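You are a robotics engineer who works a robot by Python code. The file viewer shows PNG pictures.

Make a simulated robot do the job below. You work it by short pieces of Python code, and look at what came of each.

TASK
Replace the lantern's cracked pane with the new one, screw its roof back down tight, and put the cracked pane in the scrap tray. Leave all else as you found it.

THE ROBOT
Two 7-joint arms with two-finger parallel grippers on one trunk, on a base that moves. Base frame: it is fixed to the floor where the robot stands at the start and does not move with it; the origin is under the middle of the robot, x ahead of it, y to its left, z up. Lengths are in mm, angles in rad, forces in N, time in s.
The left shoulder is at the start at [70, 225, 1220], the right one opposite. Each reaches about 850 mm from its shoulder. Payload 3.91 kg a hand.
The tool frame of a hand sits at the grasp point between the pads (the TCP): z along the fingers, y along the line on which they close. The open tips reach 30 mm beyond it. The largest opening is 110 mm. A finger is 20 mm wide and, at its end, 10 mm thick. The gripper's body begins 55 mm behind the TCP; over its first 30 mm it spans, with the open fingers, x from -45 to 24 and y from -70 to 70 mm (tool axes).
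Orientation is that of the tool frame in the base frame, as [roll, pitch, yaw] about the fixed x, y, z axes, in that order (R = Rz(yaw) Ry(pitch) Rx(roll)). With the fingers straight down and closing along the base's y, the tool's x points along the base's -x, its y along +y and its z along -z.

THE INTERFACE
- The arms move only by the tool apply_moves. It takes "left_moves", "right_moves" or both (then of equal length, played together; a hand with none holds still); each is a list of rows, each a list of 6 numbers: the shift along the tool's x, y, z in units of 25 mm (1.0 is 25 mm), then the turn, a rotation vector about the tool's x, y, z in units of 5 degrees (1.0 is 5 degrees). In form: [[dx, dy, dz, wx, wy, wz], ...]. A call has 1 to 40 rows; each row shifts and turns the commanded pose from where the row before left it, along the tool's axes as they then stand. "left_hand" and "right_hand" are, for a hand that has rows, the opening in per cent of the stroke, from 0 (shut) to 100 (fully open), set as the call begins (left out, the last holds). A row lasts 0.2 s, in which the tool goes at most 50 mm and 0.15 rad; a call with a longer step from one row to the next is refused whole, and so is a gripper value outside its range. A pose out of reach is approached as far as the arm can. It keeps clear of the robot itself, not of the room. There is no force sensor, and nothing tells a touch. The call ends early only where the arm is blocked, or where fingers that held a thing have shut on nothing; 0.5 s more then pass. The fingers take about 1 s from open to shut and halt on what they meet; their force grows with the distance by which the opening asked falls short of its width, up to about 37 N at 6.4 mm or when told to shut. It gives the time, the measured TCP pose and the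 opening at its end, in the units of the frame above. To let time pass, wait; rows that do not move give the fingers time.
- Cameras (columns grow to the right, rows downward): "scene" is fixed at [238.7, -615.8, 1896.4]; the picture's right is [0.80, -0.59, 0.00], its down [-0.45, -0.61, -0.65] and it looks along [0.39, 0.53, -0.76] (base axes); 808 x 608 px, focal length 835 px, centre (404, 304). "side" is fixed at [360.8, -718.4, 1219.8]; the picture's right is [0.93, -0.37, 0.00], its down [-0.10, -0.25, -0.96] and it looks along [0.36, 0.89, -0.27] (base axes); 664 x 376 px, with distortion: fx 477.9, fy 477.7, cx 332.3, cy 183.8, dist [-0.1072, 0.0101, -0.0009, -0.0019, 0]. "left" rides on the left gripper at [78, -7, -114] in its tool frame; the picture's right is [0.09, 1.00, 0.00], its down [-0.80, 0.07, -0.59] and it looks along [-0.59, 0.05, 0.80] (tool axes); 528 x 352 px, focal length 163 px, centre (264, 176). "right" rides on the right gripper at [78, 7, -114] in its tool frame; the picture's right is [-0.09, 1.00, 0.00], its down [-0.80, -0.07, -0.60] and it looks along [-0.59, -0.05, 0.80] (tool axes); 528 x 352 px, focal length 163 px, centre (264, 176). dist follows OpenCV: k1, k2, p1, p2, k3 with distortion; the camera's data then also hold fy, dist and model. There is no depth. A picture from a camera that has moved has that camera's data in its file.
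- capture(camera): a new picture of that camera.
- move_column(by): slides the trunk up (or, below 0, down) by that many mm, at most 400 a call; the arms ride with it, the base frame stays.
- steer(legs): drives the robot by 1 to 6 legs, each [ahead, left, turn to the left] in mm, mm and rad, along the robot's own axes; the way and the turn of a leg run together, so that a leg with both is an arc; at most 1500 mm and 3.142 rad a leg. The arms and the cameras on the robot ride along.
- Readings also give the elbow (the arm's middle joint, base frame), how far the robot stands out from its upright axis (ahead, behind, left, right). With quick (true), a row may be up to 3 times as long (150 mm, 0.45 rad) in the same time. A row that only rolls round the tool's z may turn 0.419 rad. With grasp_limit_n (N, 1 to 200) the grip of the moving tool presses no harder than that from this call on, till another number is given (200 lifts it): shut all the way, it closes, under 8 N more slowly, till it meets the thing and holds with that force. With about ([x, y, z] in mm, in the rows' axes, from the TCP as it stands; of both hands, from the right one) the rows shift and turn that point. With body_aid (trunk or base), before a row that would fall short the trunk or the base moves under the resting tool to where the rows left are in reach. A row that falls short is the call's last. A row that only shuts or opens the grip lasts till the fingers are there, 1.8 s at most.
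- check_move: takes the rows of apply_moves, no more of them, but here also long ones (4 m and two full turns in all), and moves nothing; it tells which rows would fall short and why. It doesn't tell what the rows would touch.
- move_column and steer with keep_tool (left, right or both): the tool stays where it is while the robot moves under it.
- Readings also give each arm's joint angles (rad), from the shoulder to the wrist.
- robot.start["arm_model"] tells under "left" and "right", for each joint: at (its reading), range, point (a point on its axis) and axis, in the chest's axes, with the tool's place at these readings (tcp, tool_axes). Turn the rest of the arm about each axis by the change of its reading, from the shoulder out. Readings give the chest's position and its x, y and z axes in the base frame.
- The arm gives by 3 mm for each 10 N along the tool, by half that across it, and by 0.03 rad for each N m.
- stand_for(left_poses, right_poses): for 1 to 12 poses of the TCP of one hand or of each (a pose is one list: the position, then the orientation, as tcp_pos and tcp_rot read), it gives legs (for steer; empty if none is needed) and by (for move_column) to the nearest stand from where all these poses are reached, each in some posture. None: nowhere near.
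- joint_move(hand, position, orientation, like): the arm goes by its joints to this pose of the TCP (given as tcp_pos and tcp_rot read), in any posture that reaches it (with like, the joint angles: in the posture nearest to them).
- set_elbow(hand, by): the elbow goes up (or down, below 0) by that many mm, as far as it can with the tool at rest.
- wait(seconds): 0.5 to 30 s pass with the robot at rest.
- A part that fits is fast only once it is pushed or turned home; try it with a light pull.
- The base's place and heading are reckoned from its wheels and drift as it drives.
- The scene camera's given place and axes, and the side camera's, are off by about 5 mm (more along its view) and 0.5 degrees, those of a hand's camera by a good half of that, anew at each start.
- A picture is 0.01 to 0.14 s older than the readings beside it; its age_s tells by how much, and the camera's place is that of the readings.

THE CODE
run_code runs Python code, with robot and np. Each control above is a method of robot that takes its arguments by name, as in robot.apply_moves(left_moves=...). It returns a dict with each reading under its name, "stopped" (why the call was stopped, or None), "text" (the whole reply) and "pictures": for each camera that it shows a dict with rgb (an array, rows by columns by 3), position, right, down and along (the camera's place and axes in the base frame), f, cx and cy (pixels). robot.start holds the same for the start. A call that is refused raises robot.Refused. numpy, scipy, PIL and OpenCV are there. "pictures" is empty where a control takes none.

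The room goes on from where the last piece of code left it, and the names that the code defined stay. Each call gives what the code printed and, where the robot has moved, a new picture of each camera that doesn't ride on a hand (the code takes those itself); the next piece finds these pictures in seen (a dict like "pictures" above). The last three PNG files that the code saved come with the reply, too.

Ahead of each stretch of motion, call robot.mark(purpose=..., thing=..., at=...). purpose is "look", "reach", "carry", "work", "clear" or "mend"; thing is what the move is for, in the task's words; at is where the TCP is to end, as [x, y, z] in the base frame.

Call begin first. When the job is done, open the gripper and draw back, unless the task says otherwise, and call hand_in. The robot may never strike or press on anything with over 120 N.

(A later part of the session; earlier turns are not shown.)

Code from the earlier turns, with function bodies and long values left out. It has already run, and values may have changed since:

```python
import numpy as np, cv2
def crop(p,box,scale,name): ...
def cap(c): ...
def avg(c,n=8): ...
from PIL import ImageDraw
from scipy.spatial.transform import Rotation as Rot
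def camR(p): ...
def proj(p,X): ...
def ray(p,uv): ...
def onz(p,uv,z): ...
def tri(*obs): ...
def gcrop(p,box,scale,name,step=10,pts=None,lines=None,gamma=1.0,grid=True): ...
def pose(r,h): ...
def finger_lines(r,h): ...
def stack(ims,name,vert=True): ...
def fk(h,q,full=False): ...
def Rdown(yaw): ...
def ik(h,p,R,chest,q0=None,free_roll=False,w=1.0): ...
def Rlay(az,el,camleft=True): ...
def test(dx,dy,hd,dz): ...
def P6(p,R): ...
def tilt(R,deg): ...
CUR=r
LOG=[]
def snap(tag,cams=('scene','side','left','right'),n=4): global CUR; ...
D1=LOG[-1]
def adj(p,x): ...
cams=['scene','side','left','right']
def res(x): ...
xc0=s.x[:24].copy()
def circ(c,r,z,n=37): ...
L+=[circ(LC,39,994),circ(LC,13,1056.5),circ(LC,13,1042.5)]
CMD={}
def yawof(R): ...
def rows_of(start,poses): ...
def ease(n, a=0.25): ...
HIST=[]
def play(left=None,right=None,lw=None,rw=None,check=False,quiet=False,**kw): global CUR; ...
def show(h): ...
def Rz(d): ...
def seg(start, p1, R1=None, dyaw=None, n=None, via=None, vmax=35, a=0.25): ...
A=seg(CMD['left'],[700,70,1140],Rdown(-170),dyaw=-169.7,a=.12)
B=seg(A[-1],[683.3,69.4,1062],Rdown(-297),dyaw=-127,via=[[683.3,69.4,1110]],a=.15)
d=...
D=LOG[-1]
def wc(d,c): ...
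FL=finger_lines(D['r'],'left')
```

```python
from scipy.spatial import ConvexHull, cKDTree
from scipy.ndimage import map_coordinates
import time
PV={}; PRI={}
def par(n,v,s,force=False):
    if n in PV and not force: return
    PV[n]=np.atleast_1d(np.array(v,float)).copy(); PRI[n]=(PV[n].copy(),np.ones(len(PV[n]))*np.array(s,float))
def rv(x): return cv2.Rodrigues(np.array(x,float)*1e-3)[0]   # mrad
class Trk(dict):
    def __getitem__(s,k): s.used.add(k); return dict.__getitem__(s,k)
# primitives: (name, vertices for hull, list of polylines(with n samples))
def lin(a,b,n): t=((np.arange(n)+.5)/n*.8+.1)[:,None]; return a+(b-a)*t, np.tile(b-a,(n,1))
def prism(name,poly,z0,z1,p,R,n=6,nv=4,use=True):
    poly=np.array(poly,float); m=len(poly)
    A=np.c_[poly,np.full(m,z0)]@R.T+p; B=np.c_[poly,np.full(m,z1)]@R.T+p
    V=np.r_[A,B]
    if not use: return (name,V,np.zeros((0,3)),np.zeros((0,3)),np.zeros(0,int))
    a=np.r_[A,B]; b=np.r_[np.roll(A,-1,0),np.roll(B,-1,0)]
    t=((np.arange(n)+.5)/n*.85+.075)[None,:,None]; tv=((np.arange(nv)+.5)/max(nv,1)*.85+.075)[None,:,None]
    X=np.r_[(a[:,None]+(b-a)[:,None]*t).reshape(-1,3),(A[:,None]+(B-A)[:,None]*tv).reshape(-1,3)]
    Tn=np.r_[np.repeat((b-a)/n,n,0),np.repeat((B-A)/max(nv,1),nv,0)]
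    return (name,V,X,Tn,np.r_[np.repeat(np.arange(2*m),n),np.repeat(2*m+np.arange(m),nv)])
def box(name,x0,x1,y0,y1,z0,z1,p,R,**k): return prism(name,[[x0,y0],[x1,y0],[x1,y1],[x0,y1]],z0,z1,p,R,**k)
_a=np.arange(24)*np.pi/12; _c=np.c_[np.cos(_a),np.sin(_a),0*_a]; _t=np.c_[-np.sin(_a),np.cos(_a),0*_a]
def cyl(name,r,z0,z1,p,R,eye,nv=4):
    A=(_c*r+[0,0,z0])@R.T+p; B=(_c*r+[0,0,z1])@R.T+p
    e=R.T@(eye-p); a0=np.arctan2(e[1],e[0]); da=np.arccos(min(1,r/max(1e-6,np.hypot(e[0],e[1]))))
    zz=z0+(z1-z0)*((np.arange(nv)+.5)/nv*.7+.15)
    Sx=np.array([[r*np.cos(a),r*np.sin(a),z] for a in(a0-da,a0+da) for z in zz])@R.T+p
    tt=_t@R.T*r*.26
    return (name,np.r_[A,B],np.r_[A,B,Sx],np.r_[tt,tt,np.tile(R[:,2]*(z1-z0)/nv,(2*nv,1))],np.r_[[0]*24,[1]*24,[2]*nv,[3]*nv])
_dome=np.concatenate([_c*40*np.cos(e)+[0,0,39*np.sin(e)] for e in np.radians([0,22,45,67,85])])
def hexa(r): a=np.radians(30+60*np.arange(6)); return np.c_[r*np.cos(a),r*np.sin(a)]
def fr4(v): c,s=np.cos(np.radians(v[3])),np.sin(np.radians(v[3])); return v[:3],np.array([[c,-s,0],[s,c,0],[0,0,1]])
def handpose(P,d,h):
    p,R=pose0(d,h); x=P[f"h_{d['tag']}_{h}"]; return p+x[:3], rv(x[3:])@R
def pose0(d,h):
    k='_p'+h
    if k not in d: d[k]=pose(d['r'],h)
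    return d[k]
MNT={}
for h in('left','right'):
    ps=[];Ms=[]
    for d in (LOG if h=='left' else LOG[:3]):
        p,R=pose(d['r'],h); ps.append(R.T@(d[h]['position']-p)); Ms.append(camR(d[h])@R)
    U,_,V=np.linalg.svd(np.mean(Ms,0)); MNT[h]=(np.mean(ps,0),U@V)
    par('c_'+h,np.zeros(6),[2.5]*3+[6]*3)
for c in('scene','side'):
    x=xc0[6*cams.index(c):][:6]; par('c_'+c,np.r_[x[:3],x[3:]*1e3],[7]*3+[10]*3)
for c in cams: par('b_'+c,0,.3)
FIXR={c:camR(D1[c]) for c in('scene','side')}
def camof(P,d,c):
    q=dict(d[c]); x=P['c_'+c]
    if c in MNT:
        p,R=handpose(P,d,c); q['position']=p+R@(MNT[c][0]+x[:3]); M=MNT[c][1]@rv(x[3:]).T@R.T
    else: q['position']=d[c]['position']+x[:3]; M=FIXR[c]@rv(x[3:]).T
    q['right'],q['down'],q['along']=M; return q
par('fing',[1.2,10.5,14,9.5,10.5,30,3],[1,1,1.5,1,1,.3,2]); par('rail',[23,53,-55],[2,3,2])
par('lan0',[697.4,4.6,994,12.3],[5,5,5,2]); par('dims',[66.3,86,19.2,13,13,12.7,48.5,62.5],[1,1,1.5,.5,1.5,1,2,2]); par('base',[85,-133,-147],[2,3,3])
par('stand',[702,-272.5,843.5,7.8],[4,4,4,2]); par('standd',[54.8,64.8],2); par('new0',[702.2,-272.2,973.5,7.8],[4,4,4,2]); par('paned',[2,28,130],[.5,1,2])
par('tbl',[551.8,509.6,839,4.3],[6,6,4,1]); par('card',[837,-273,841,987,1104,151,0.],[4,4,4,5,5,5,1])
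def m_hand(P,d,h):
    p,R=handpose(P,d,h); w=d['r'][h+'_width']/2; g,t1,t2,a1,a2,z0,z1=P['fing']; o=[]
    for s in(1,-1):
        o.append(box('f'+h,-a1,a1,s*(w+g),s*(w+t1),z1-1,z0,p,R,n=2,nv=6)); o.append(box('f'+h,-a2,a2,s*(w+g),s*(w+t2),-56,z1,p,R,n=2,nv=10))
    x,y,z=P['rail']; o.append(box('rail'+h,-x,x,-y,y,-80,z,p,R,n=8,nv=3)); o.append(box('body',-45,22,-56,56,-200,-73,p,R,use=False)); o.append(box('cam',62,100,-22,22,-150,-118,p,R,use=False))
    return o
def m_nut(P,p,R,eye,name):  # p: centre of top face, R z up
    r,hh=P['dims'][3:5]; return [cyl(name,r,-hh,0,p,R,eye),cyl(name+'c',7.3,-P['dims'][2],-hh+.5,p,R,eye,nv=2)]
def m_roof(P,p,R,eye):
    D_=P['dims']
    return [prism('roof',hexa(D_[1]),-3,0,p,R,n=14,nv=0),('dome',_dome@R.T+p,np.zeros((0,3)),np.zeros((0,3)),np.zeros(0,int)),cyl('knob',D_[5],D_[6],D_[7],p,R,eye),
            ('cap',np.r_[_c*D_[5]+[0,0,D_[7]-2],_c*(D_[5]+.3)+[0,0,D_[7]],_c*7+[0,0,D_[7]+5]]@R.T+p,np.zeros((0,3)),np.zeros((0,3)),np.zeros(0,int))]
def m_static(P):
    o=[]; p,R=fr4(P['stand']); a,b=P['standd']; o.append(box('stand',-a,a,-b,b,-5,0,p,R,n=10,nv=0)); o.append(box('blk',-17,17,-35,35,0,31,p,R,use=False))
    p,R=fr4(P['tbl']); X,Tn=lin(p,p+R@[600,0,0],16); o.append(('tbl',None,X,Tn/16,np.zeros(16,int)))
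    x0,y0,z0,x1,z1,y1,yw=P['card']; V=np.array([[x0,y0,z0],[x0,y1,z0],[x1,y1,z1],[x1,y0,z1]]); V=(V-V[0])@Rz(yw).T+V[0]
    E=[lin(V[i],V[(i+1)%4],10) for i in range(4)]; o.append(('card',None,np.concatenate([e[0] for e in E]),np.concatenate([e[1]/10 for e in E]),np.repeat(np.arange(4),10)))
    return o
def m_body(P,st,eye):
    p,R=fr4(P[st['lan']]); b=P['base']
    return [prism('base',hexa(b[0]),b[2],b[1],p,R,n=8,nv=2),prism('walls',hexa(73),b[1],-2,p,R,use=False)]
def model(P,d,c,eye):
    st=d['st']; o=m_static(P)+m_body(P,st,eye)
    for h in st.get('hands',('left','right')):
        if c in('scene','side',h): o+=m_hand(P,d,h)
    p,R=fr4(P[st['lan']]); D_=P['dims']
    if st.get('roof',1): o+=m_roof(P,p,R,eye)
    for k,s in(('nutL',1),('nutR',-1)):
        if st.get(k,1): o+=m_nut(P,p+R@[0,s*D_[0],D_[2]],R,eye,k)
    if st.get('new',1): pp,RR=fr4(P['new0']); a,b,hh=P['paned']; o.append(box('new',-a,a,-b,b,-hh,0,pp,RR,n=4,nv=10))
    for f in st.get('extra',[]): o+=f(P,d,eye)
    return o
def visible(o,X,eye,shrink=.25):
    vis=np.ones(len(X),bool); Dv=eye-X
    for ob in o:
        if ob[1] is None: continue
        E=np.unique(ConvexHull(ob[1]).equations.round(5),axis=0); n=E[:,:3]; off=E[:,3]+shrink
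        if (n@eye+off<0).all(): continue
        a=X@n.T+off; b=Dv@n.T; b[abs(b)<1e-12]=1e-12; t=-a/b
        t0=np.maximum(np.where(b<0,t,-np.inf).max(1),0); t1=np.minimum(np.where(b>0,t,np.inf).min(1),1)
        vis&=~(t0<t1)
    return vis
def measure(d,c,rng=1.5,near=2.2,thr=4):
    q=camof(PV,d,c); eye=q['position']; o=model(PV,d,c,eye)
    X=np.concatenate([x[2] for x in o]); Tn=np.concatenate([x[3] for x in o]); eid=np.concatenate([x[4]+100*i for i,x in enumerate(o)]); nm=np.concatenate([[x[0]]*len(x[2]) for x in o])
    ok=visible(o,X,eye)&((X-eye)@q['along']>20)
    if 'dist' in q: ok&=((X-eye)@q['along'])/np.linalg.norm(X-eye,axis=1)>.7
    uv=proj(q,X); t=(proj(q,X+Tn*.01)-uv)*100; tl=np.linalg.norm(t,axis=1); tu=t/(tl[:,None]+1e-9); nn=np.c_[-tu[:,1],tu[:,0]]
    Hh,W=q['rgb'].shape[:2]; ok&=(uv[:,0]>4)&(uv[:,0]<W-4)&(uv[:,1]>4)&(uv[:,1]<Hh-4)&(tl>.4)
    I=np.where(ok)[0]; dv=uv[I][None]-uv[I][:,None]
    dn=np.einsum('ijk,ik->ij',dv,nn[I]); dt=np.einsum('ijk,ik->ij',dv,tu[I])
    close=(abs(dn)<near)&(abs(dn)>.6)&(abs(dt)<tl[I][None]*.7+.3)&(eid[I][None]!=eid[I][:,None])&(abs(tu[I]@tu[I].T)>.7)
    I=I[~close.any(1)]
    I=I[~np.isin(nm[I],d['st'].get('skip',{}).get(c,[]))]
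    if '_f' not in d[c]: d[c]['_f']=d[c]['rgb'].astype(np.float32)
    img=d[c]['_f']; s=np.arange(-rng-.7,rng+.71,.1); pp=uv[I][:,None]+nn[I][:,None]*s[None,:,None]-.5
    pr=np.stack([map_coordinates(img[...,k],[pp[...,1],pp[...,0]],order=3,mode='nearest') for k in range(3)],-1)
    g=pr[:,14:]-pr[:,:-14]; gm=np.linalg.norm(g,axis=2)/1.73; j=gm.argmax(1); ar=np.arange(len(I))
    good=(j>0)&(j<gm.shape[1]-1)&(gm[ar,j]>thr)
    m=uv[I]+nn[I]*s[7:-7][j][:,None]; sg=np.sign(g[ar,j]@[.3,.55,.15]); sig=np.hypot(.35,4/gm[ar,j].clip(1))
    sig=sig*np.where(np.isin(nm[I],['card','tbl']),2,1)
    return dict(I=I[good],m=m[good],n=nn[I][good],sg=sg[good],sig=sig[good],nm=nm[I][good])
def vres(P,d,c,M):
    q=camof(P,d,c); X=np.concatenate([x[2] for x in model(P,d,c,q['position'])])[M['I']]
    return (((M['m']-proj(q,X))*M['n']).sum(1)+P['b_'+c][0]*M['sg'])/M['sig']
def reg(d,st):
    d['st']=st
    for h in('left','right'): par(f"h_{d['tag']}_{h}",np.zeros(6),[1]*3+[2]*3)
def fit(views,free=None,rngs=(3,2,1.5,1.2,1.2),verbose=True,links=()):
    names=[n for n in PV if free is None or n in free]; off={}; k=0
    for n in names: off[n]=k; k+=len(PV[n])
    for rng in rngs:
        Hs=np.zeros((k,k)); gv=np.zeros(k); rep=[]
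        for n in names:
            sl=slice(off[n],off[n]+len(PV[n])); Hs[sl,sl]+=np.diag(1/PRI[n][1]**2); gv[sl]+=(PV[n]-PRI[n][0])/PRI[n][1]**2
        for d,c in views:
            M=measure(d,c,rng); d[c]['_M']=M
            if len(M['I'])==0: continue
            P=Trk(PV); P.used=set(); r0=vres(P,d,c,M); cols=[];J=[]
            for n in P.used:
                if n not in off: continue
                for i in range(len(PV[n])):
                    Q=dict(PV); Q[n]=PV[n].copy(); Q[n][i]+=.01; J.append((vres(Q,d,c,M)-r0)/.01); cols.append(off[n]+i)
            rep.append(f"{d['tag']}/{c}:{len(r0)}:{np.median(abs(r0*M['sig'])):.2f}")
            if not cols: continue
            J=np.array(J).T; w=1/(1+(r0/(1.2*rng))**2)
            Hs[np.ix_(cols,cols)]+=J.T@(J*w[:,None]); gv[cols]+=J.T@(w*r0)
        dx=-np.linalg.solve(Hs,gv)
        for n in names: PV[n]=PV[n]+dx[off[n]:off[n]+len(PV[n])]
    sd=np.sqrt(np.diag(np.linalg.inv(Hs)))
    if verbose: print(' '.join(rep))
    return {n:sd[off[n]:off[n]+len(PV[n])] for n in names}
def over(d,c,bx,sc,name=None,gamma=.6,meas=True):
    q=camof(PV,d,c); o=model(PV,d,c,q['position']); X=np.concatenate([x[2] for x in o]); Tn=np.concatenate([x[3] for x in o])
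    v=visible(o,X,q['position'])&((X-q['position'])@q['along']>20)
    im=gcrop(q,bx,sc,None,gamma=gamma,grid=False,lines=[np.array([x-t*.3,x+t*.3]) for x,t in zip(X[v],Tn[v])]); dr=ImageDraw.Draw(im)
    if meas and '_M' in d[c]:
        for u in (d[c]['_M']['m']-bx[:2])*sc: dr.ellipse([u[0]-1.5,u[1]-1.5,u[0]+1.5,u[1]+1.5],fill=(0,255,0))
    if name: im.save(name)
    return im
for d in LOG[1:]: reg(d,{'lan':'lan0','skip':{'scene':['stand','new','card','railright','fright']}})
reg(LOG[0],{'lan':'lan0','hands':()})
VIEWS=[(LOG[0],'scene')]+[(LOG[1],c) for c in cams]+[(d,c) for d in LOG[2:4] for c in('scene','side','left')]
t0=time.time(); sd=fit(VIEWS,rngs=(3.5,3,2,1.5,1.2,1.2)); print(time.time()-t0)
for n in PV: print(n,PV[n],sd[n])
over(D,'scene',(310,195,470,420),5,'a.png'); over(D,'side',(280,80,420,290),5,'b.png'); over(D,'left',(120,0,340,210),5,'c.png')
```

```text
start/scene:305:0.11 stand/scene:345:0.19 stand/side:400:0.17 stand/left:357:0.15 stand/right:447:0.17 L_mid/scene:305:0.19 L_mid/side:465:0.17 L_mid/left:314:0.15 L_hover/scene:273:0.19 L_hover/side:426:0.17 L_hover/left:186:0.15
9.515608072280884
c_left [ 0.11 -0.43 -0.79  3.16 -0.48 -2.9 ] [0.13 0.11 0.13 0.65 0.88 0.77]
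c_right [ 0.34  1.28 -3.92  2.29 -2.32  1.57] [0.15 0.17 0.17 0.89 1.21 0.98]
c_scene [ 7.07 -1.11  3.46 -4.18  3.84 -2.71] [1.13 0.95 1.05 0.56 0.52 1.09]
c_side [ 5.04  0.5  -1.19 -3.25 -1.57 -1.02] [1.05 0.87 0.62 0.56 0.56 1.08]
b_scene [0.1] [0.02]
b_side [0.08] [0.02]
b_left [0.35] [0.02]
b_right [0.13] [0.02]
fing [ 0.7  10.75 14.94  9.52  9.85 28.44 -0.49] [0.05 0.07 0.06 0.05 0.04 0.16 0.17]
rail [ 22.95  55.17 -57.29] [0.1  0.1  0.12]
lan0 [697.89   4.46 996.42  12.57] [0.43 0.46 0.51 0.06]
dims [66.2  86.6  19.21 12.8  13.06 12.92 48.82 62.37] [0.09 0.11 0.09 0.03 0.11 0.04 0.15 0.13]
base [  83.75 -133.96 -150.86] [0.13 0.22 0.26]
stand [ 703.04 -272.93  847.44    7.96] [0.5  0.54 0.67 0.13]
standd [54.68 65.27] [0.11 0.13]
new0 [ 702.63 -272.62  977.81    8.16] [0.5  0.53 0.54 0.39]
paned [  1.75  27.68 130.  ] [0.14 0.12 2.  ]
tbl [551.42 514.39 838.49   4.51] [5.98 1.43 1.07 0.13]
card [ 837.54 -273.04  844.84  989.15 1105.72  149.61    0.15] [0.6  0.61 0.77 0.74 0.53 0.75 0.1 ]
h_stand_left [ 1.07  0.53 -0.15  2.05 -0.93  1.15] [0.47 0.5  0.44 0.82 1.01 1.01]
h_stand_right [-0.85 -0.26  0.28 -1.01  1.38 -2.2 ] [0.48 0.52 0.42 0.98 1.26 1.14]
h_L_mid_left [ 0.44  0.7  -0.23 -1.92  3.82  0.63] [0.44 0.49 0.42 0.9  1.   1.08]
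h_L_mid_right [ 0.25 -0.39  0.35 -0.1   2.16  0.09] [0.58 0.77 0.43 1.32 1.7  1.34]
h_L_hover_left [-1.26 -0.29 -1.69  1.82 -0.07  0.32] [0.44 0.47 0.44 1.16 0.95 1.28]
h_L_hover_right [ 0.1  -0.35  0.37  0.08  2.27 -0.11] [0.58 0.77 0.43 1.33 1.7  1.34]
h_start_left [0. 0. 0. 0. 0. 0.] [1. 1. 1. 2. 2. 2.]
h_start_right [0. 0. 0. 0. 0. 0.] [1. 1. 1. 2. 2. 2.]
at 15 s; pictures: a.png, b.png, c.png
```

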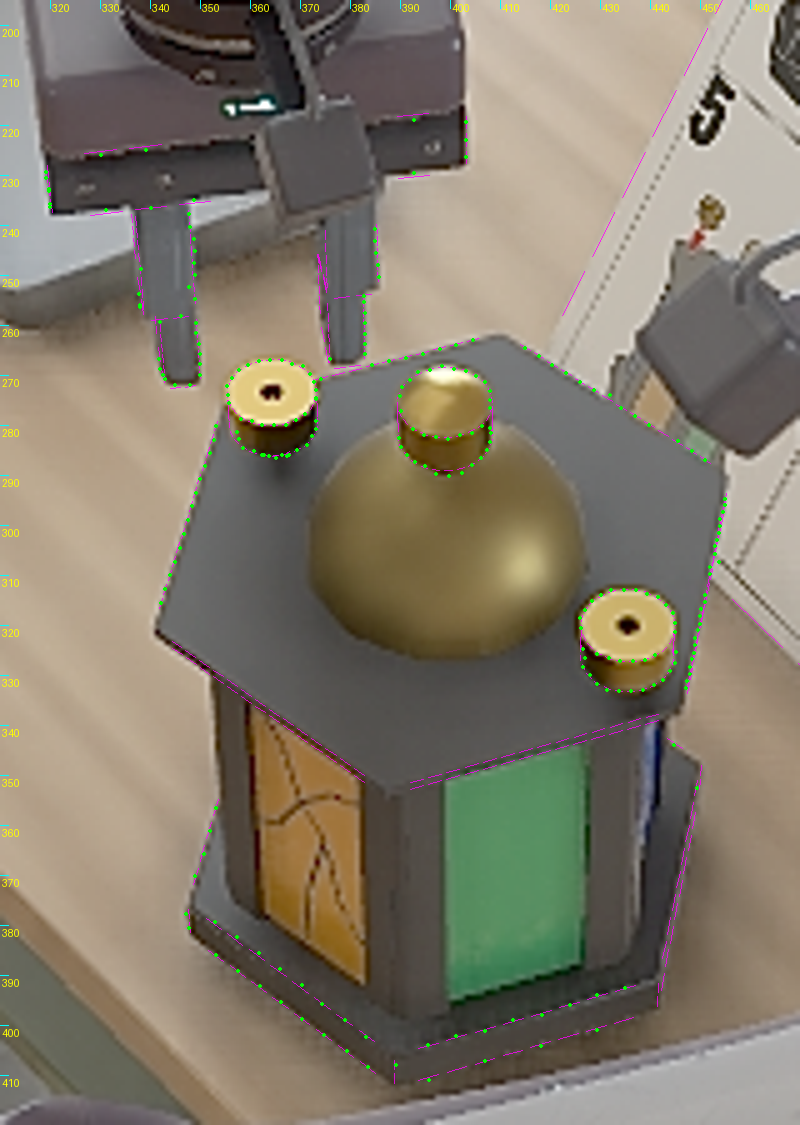

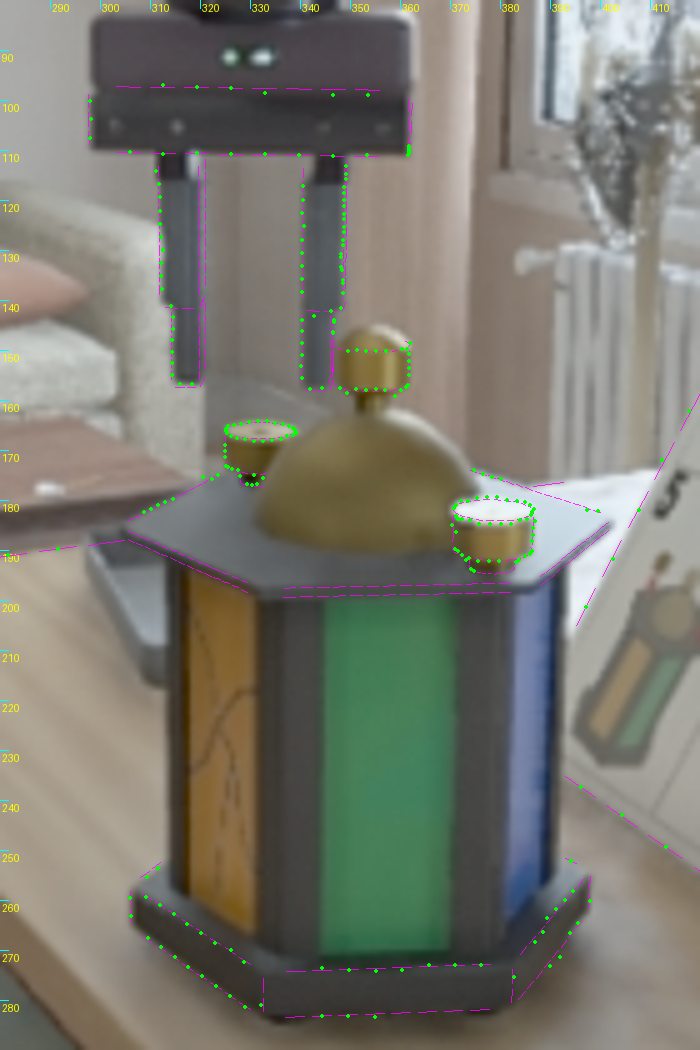

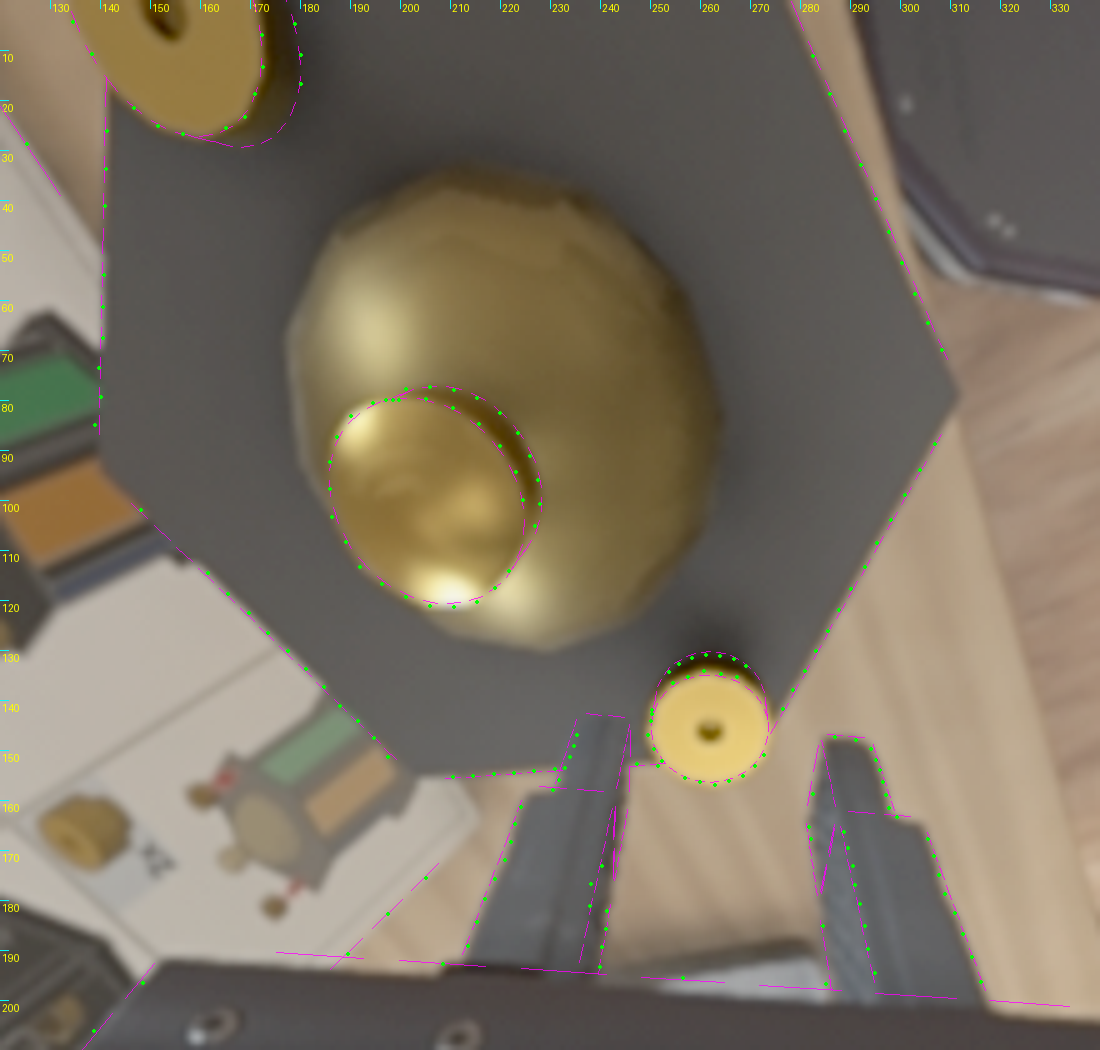

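```python
def nutpos(k,lan):
    p,R=fr4(PV[lan]); return p+R@[0,PV['dims'][0]*(1 if k=='L' else -1),PV['dims'][2]]
ERR={}
def look(tag,h,st,newlan=False,cs=None,free=(),rngs=(3,2,1.5,1.2),add=True):
    global LAN
    cs=cs or ('scene','side',h); d=snap(tag,tuple(set(cs)|{'scene','side'}))
    if newlan: par('lan_'+tag,PV[LAN],[3,3,.1,3]); LAN='lan_'+tag
    st=dict(st,lan=LAN); reg(d,st); v=[(d,c) for c in cs]
    fit(v,free=[f'h_{tag}_left',f'h_{tag}_right']+([LAN] if newlan else [])+list(free),rngs=rngs)
    if add: VIEWS.extend(v)
    report(d,h); return d
def report(d,h):
    p,R=handpose(PV,d,h); ERR[h]=(p-CMD[h][0],Rot.from_matrix(R@CMD[h][1].T).as_rotvec()*1e3)
    print(f" fit {h}: p={p} grip point={p+R[:,2]*22} err={ERR[h][0]} rot={ERR[h][1]} lantern={PV[d['st']['lan']]}")
LAN='lan0'
ST={'skip':{'scene':['stand','new','card','railright','fright']}}
report(D,'left'); n=nutpos('L',LAN); print(n)
p,R=handpose(PV,D,'left'); g=p+R[:,2]*22
tgt=CMD['left'][0]+(n+[0,0,-6]-g); print(tgt)
play(left=seg(CMD['left'],tgt,via=[tgt+[0,0,22]],n=5))
d=look('L_at','left',ST)
over(d,'side',(290,110,400,205),8,'b.png'); over(d,'left',(190,100,340,210),7,'c.png')
```

```text
fit left: p=[ 680.84   69.51 1061.91] grip point=[ 680.86   69.61 1039.91] err=[-2.46  0.11 -0.09] rot=[ 4.76 -0.9   0.35] lantern=[697.89   4.46 996.42  12.57]
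[ 683.48   69.08 1015.64]
[ 685.92   68.87 1031.72]
t=16.1 left p=[ 683.9   68.5 1032.9] yaw=63.1 w=35.4 dp=[-2.02 -0.37  1.18] drot(mrad)=[2.5  0.51 1.04] q=[ 1.94  0.66 -2.21  1.97 -1.09  0.11 -2.37] chz=1349.2
L_at/scene:265:0.20 L_at/side:420:0.18 L_at/left:173:0.15
 fit left: p=[ 682.86   69.52 1030.77] grip point=[ 682.85   69.61 1008.77] err=[-3.07  0.65 -0.95] rot=[4.41 0.06 1.76] lantern=[697.89   4.46 996.42  12.57]
at 16 s; pictures: scene, side, b.png, c.png
```

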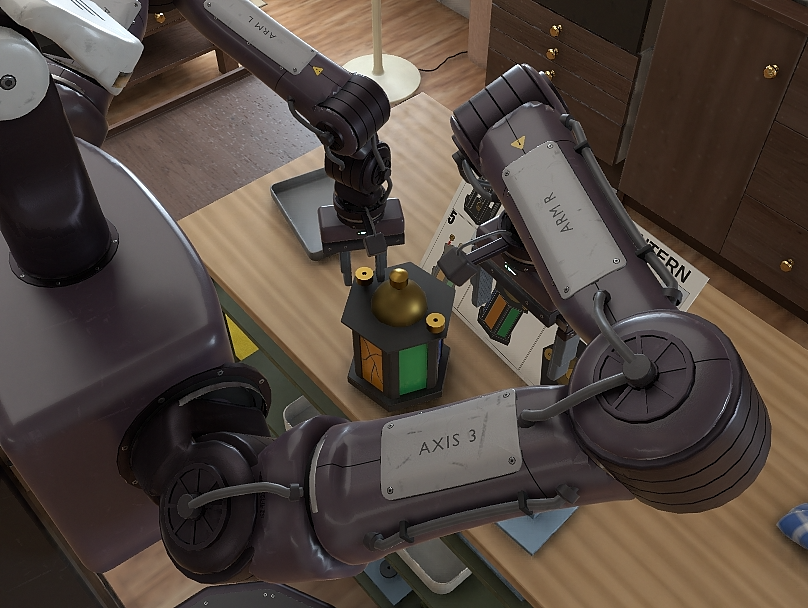

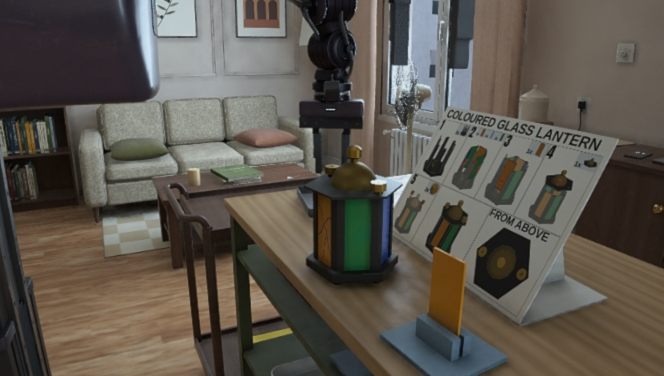

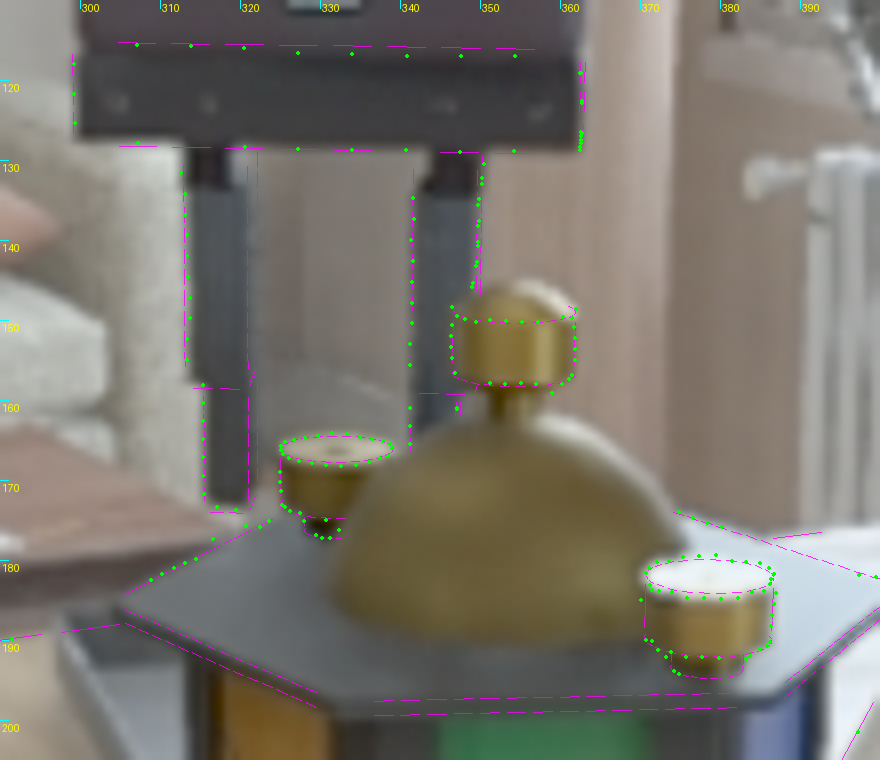

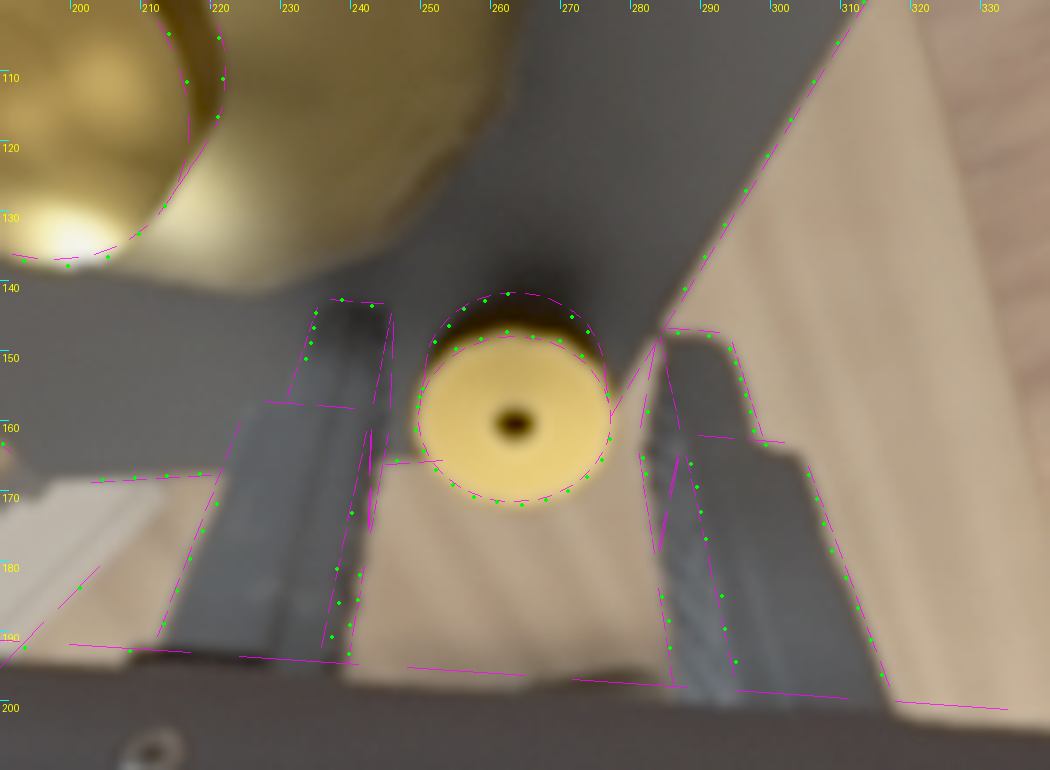

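```python
def shift(h,dp,n=1): 
    p,R=CMD[h]; return [(p+np.array(dp,float)*(i+1)/n,R) for i in range(n)]
def turn(start,deg,step=23.5,dp=(0,0,0)):
    p,R=start; n=int(np.ceil(abs(deg)/step)); return [(p+np.array(dp,float)*(i+1)/n,R@Rz(-deg*(i+1)/n)) for i in range(n)]
play(left=shift('left',[.5,-.45,.6])*5,lw=0)
robot.mark(purpose='work',thing='unscrew left roof nut',at=[683,69,1032])
play(left=turn(CMD['left'],45,step=12))
d=look('L_t1','left',dict(ST,nutL=0),newlan=True)
over(d,'side',(290,110,400,205),8,'b.png'); over(d,'left',(190,100,340,210),7,'c.png')
```

```text
t=17.6 left p=[ 683.    68.6 1032.5] yaw=63.3 w=24.0 dp=[-3.42  0.18  0.18] drot(mrad)=[2.5  0.52 6.04] q=[ 1.94  0.66 -2.21  1.97 -1.09  0.12 -2.37] chz=1349.2
t=18.8 left p=[ 683.1   68.6 1032.6] yaw=107.9 w=23.9 dp=[-3.32  0.18  0.28] drot(mrad)=[ 2.39 -0.9  -1.36] q=[ 1.86  0.7  -2.1   1.95 -1.18  0.08 -1.61] chz=1349.2
L_t1/scene:261:0.20 L_t1/side:415:0.18 L_t1/left:126:0.15
 fit left: p=[ 683.64   69.04 1031.49] grip point=[ 683.57   69.11 1009.49] err=[-2.78  0.62 -0.84] rot=[ 3.39  3.17 -1.98] lantern=[697.89   4.48 996.48  12.54]
at 19 s; pictures: scene, side, b.png, c.png
```

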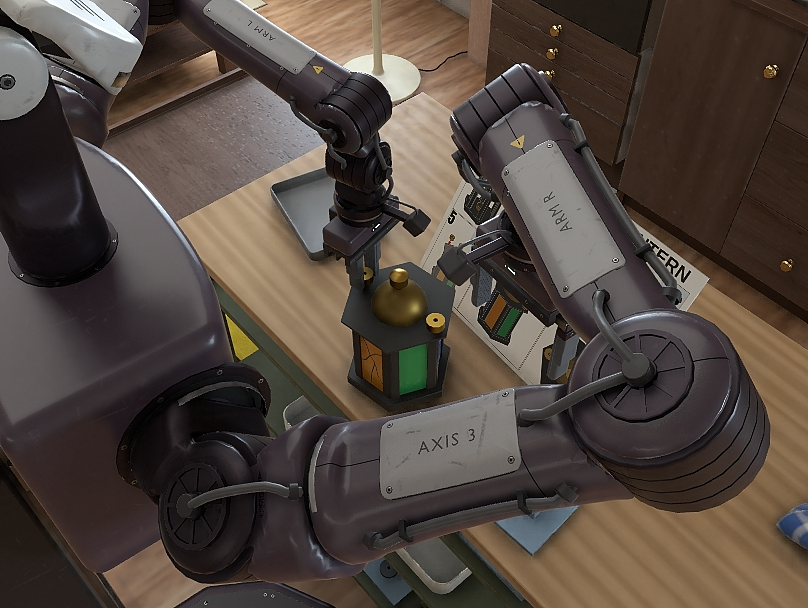

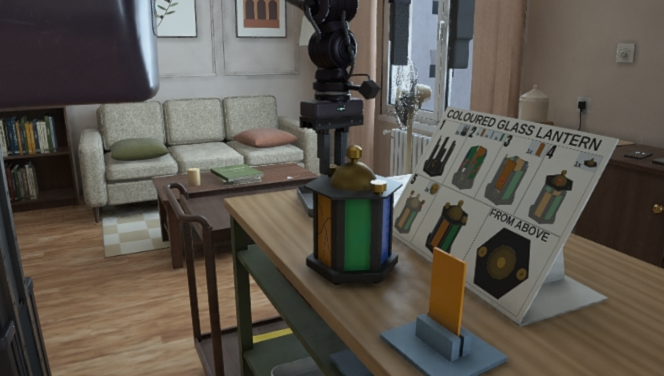

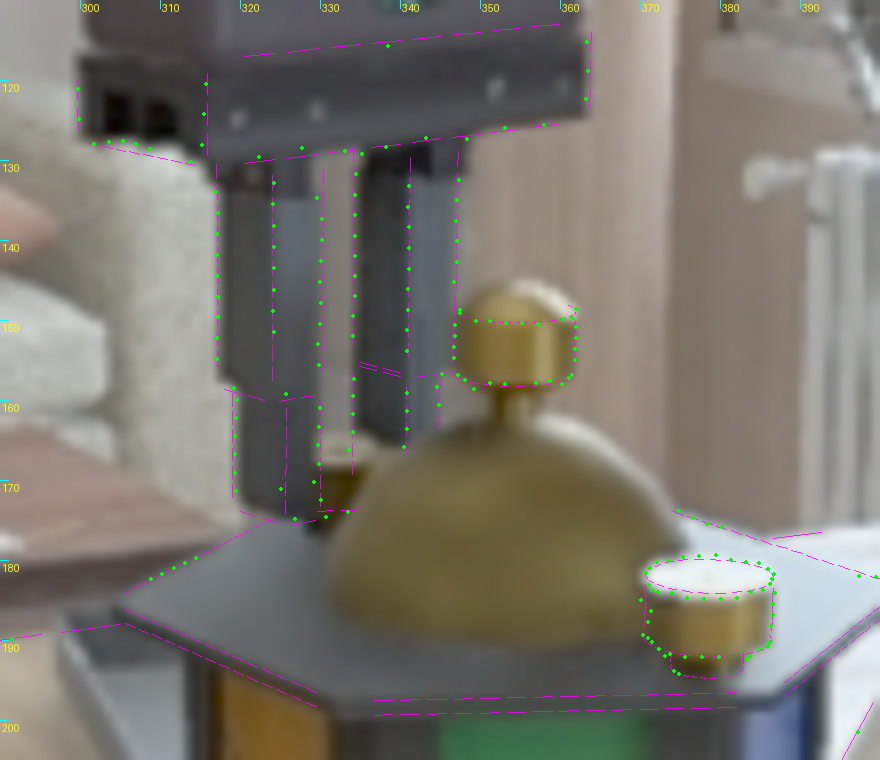

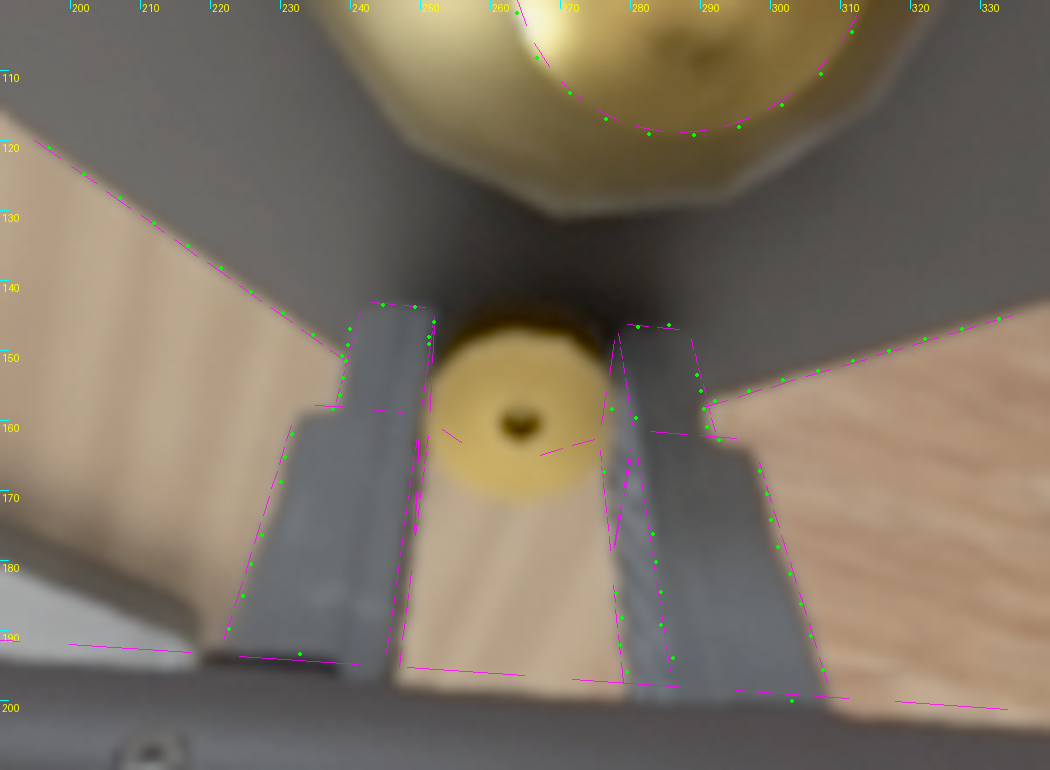

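```python
try:
    play(left=turn(CMD['left'],220,step=20,dp=[0,0,1.5])); ZROLL=True
except robot.Refused as e:
    print(e); ZROLL=False
    A=turn(CMD['left'],8,dp=[0,0,.75]); A+=turn(A[-1],102,step=21); A+=turn(A[-1],8,dp=[0,0,.75]); A+=turn(A[-1],102,step=21)
    play(left=A)
def held_nut(h,name):
    def f(P,d,eye):
        p,R=handpose(P,d,h); return m_nut(P,p+R@P[name],R@np.diag([-1,1,-1]),eye,'heldnut')
    return f
par('gL1',[0,0,15.8],1.5)
d=look('L_t2','left',dict(ST,nutL=0,extra=[held_nut('left','gL1')]),newlan=True,free=['gL1'])
def nut_world(d,h,g):
    p,R=handpose(PV,d,h); return p+R@PV[g]
print(PV['gL1'],nut_world(d,'left','gL1')-nutpos('L',LAN))
over(d,'side',(290,110,400,205),8,'b.png'); over(d,'left',(190,100,340,210),7,'c.png')
```

```text
t=21.4 left p=[ 682.6   68.6 1033.6] yaw=-31.7 w=23.9 dp=[-3.82  0.18 -0.22] drot(mrad)=[-1.56 -1.39  4.91] q=[ 1.76  0.74 -1.98  1.94 -1.26  0.02  2.2 ] chz=1350.9
L_t2/scene:210:0.20 L_t2/side:352:0.18 L_t2/left:170:0.25
 fit left: p=[ 683.22   69.69 1032.17] grip point=[ 683.32   69.64 1010.17] err=[-3.2   1.27 -1.65] rot=[-2.3  -4.45  4.46] lantern=[697.9    4.49 996.44  12.52]
[-0.39  0.12 15.76] [0.13 0.43 0.76]
at 21 s; pictures: scene, side, b.png, c.png
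```

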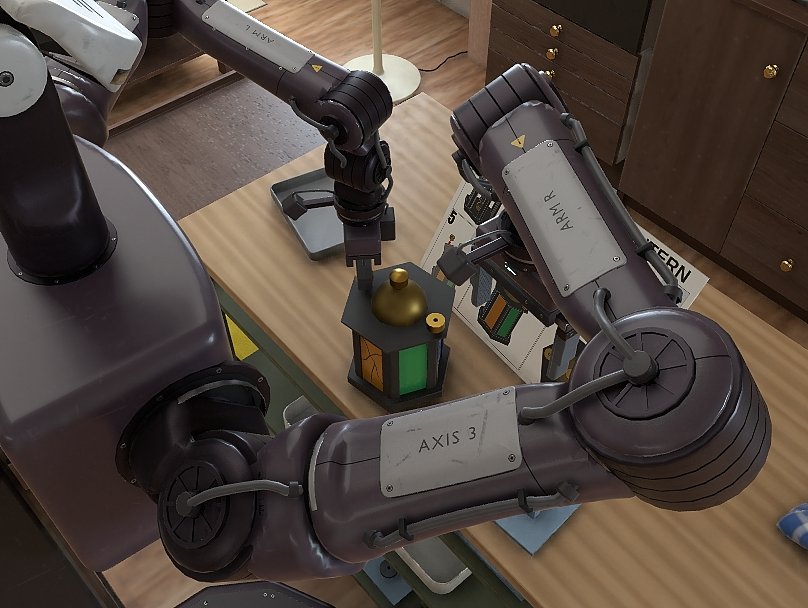

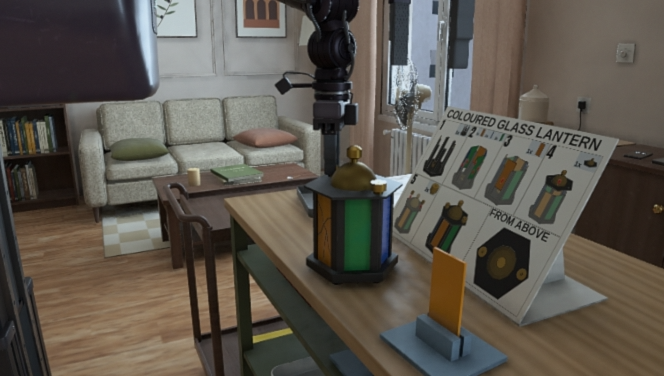

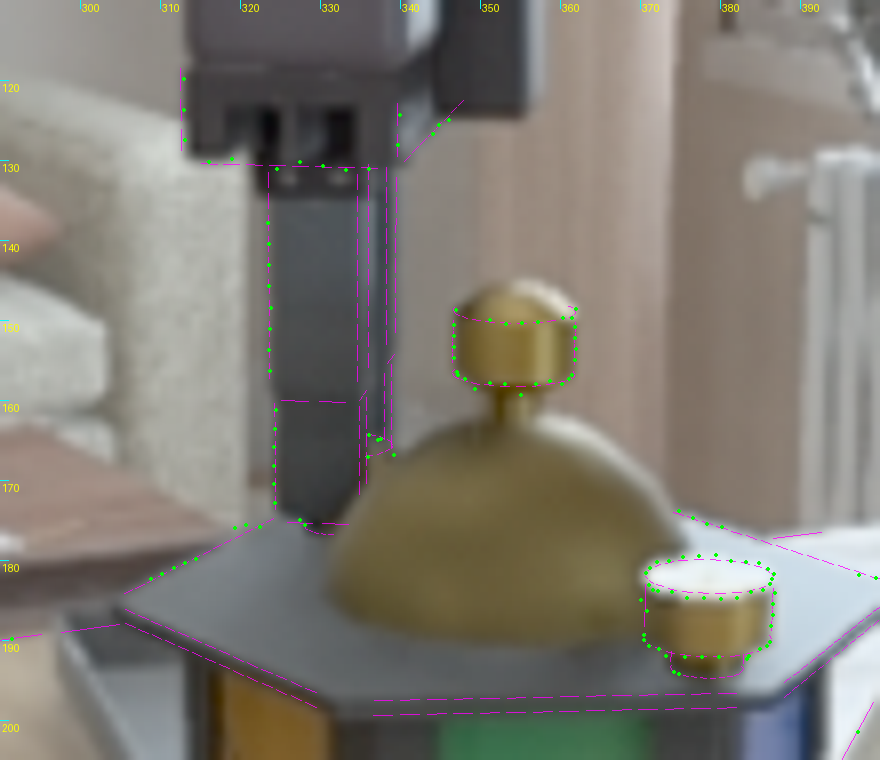

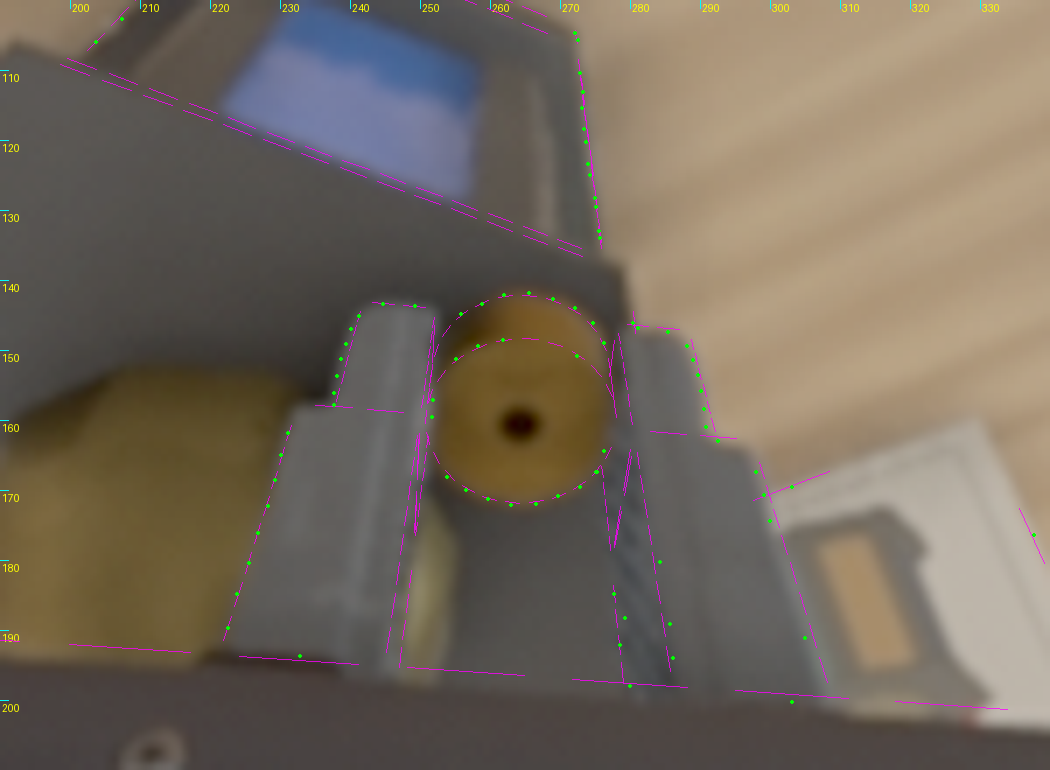

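```python
def grip(h,w,**kw):
    return play(**{h:[CMD[h]],h[0]+'w':w},**kw)
def mv(h,poses,w=None,**kw): return play(**{h:poses,h[0]+'w':w},**kw)
def swing_back(h,deg,pend,lift=12):
    p,R=CMD[h]; pend=np.array(pend,float)
    n=int(np.ceil(abs(deg)/23.5)); out=[]
    for i in range(1,n+1):
        f=i/n; out.append((p+(pend-p)*f+[0,0,lift*min(1,i/3,(n-i)/3)],R@Rz(-deg*f)))
    try: return mv(h,out,quiet=True)
    except robot.Refused as e:
        print(e); s=np.sign(deg)*8
        A=turn(CMD[h],s,dp=[0,0,lift]); A+=turn(A[-1],deg-2*s); A+=turn(A[-1],s,dp=pend-A[-1][0]); return mv(h,A,quiet=True)
TURNED={'L':265}
Z0={'left':1032.32}   # commanded z for the seated nut
XY={'left':CMD['left'][0][:2].copy()}
grip('left',33)
swing_back('left',-265,[*XY['left'],Z0['left']+.8]); show('left')
grip('left',0)
mv('left',turn(CMD['left'],265,dp=[0,0,2.0])); TURNED['L']+=265
par('gL2',[0,0,15.8],1.5)
d=look('L_t3','left',dict(ST,nutL=0,extra=[held_nut('left','gL2')]),newlan=True,free=['gL2'])
print(PV['gL2'],nut_world(d,'left','gL2')-nutpos('L',LAN))
over(d,'side',(290,110,400,205),8,'b.png',meas=False)
```

```text
t=22.2 left p=[ 685.5   67.6 1034.8] yaw=-32.1 w=33.0 dp=[-0.92 -0.82  0.98] drot(mrad)=[-1.09 -2.86 -2.09] q=[ 1.76  0.74 -1.97  1.94 -1.26  0.03  2.19] chz=1351.3
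row 1 steps farther than a row can; nothing moved
t=25.3 left p=[ 685.1   68.3 1034.3] yaw=63.1 w=33.0 dp=[-1.32 -0.12  1.18] drot(mrad)=[-5.63 -0.04  1.04] q=[ 1.98  0.64 -2.26  1.97 -1.05  0.14 -2.36] chz=1349.4
t=26.1 left p=[ 683.4   69.2 1034. ] yaw=63.1 w=25.1 dp=[-3.02  0.78  0.88] drot(mrad)=[-4.72  1.74  1.04] q=[ 1.98  0.65 -2.26  1.97 -1.05  0.14 -2.36] chz=1349.9
t=28.9 left p=[ 684.6   67.9 1033.8] yaw=-32.1 w=25.1 dp=[-1.82 -0.52 -1.32] drot(mrad)=[-2.09 -2.23 -1.09] q=[ 1.76  0.74 -1.97  1.95 -1.26  0.02  2.19] chz=1349.7
L_t3/scene:222:0.20 L_t3/side:360:0.18 L_t3/left:152:0.25
 fit left: p=[ 684.02   68.92 1033.17] grip point=[ 684.12   68.86 1011.17] err=[-2.4   0.5  -1.95] rot=[-2.43 -4.42 -3.26] lantern=[697.95   4.44 996.46  12.54]
[ 1.09 -0.14 14.75] [-0.48  0.29  2.74]
at 29 s; pictures: scene, side, b.png
```

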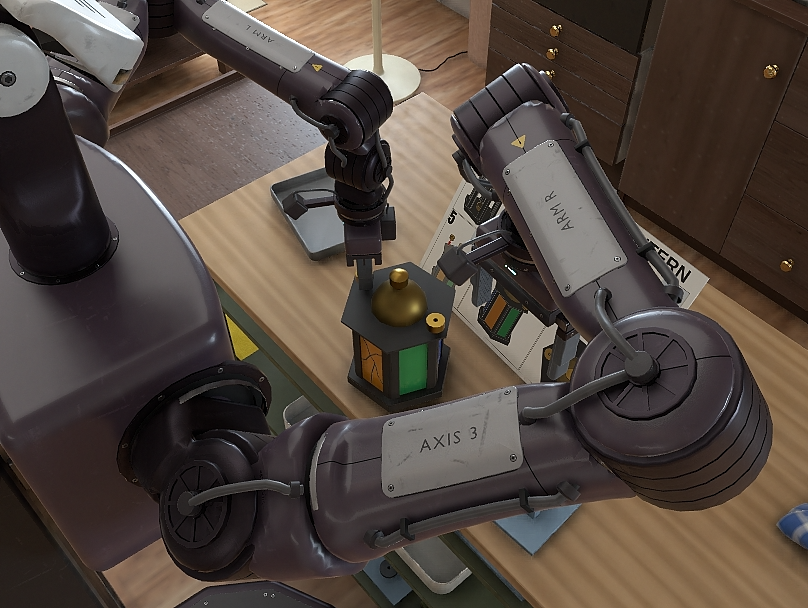

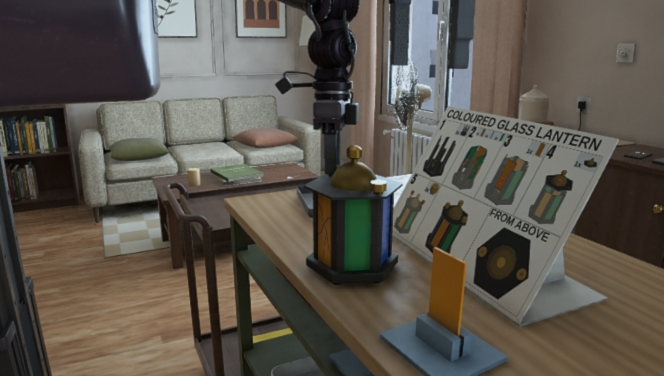

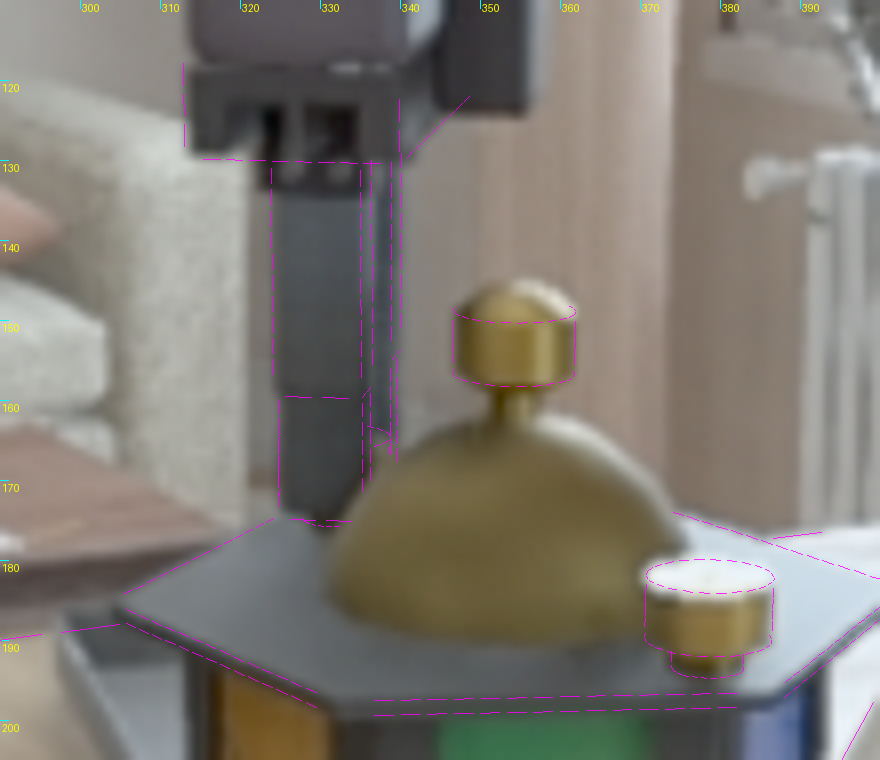

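```python
def raised_nut(k,name):
    def f(P,d,eye):
        p,R=fr4(P[d['st']['lan']]); D_=P['dims']; return m_nut(P,p+R@[0,D_[0]*(1 if k=='L' else -1),D_[2]+P[name][0]],R,eye,'nut')
    return f
def swing_back(h,deg,pend,lift=12):
    s=np.sign(deg)*8; pend=np.array(pend,float)
    A=turn(CMD[h],s,dp=[0,0,lift]); A+=turn(A[-1],deg-2*s); A+=turn(A[-1],s,dp=pend-A[-1][0]); return mv(h,A,quiet=True)
CNT=[0]
def nut_height(h,k,guess,cs=None):
    CNT[0]+=1; nm=f'nz{CNT[0]}'; par(nm,guess,3)
    d=look(f'{k}_h{CNT[0]}',h,dict(ST,**{'nut'+k:0},extra=[raised_nut(k,nm)]),free=[nm],cs=cs)
    print(' nut height',PV[nm]); return d,PV[nm][0]
grip('left',33)
d,z=nut_height('left','L',2)
a=over(d,'left',(190,100,340,210),6,None)
swing_back('left',-265,[*XY['left'],Z0['left']+1.8]); show('left')
d,z=nut_height('left','L',2)
stack([a,over(d,'side',(290,110,400,205),8,None,meas=False)],'b.png')
```

```text
t=29.8 left p=[ 684.5   67.3 1037.4] yaw=-32.0 w=32.4 dp=[-1.92 -1.12  2.28] drot(mrad)=[-1.77 -3.61 -0.09] q=[ 1.76  0.74 -1.97  1.94 -1.27  0.03  2.19] chz=1350.3
L_h1/scene:225:0.20 L_h1/side:344:0.18 L_h1/left:178:0.15
 fit left: p=[ 683.84   68.72 1035.83] grip point=[ 683.96   68.68 1013.83] err=[-2.58  0.31  0.71] rot=[-1.9  -5.63 -0.7 ] lantern=[697.95   4.44 996.46  12.54]
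 nut height [1.6]
t=32.8 left p=[ 684.6   67.6 1034.3] yaw=62.7 w=32.4 dp=[-1.82 -0.82  0.18] drot(mrad)=[-2.4   1.9  -4.97] q=[ 1.97  0.65 -2.24  1.97 -1.07  0.13 -2.37] chz=1351.4
L_h2/scene:261:0.20 L_h2/side:391:0.18 L_h2/left:167:0.15
 fit left: p=[ 684.28   68.95 1033.55] grip point=[ 684.23   68.95 1011.55] err=[-2.15  0.53 -0.57] rot=[ 0.    2.09 -6.38] lantern=[697.95   4.44 996.46  12.54]
 nut height [1.36]
at 33 s; pictures: scene, side, b.png
```

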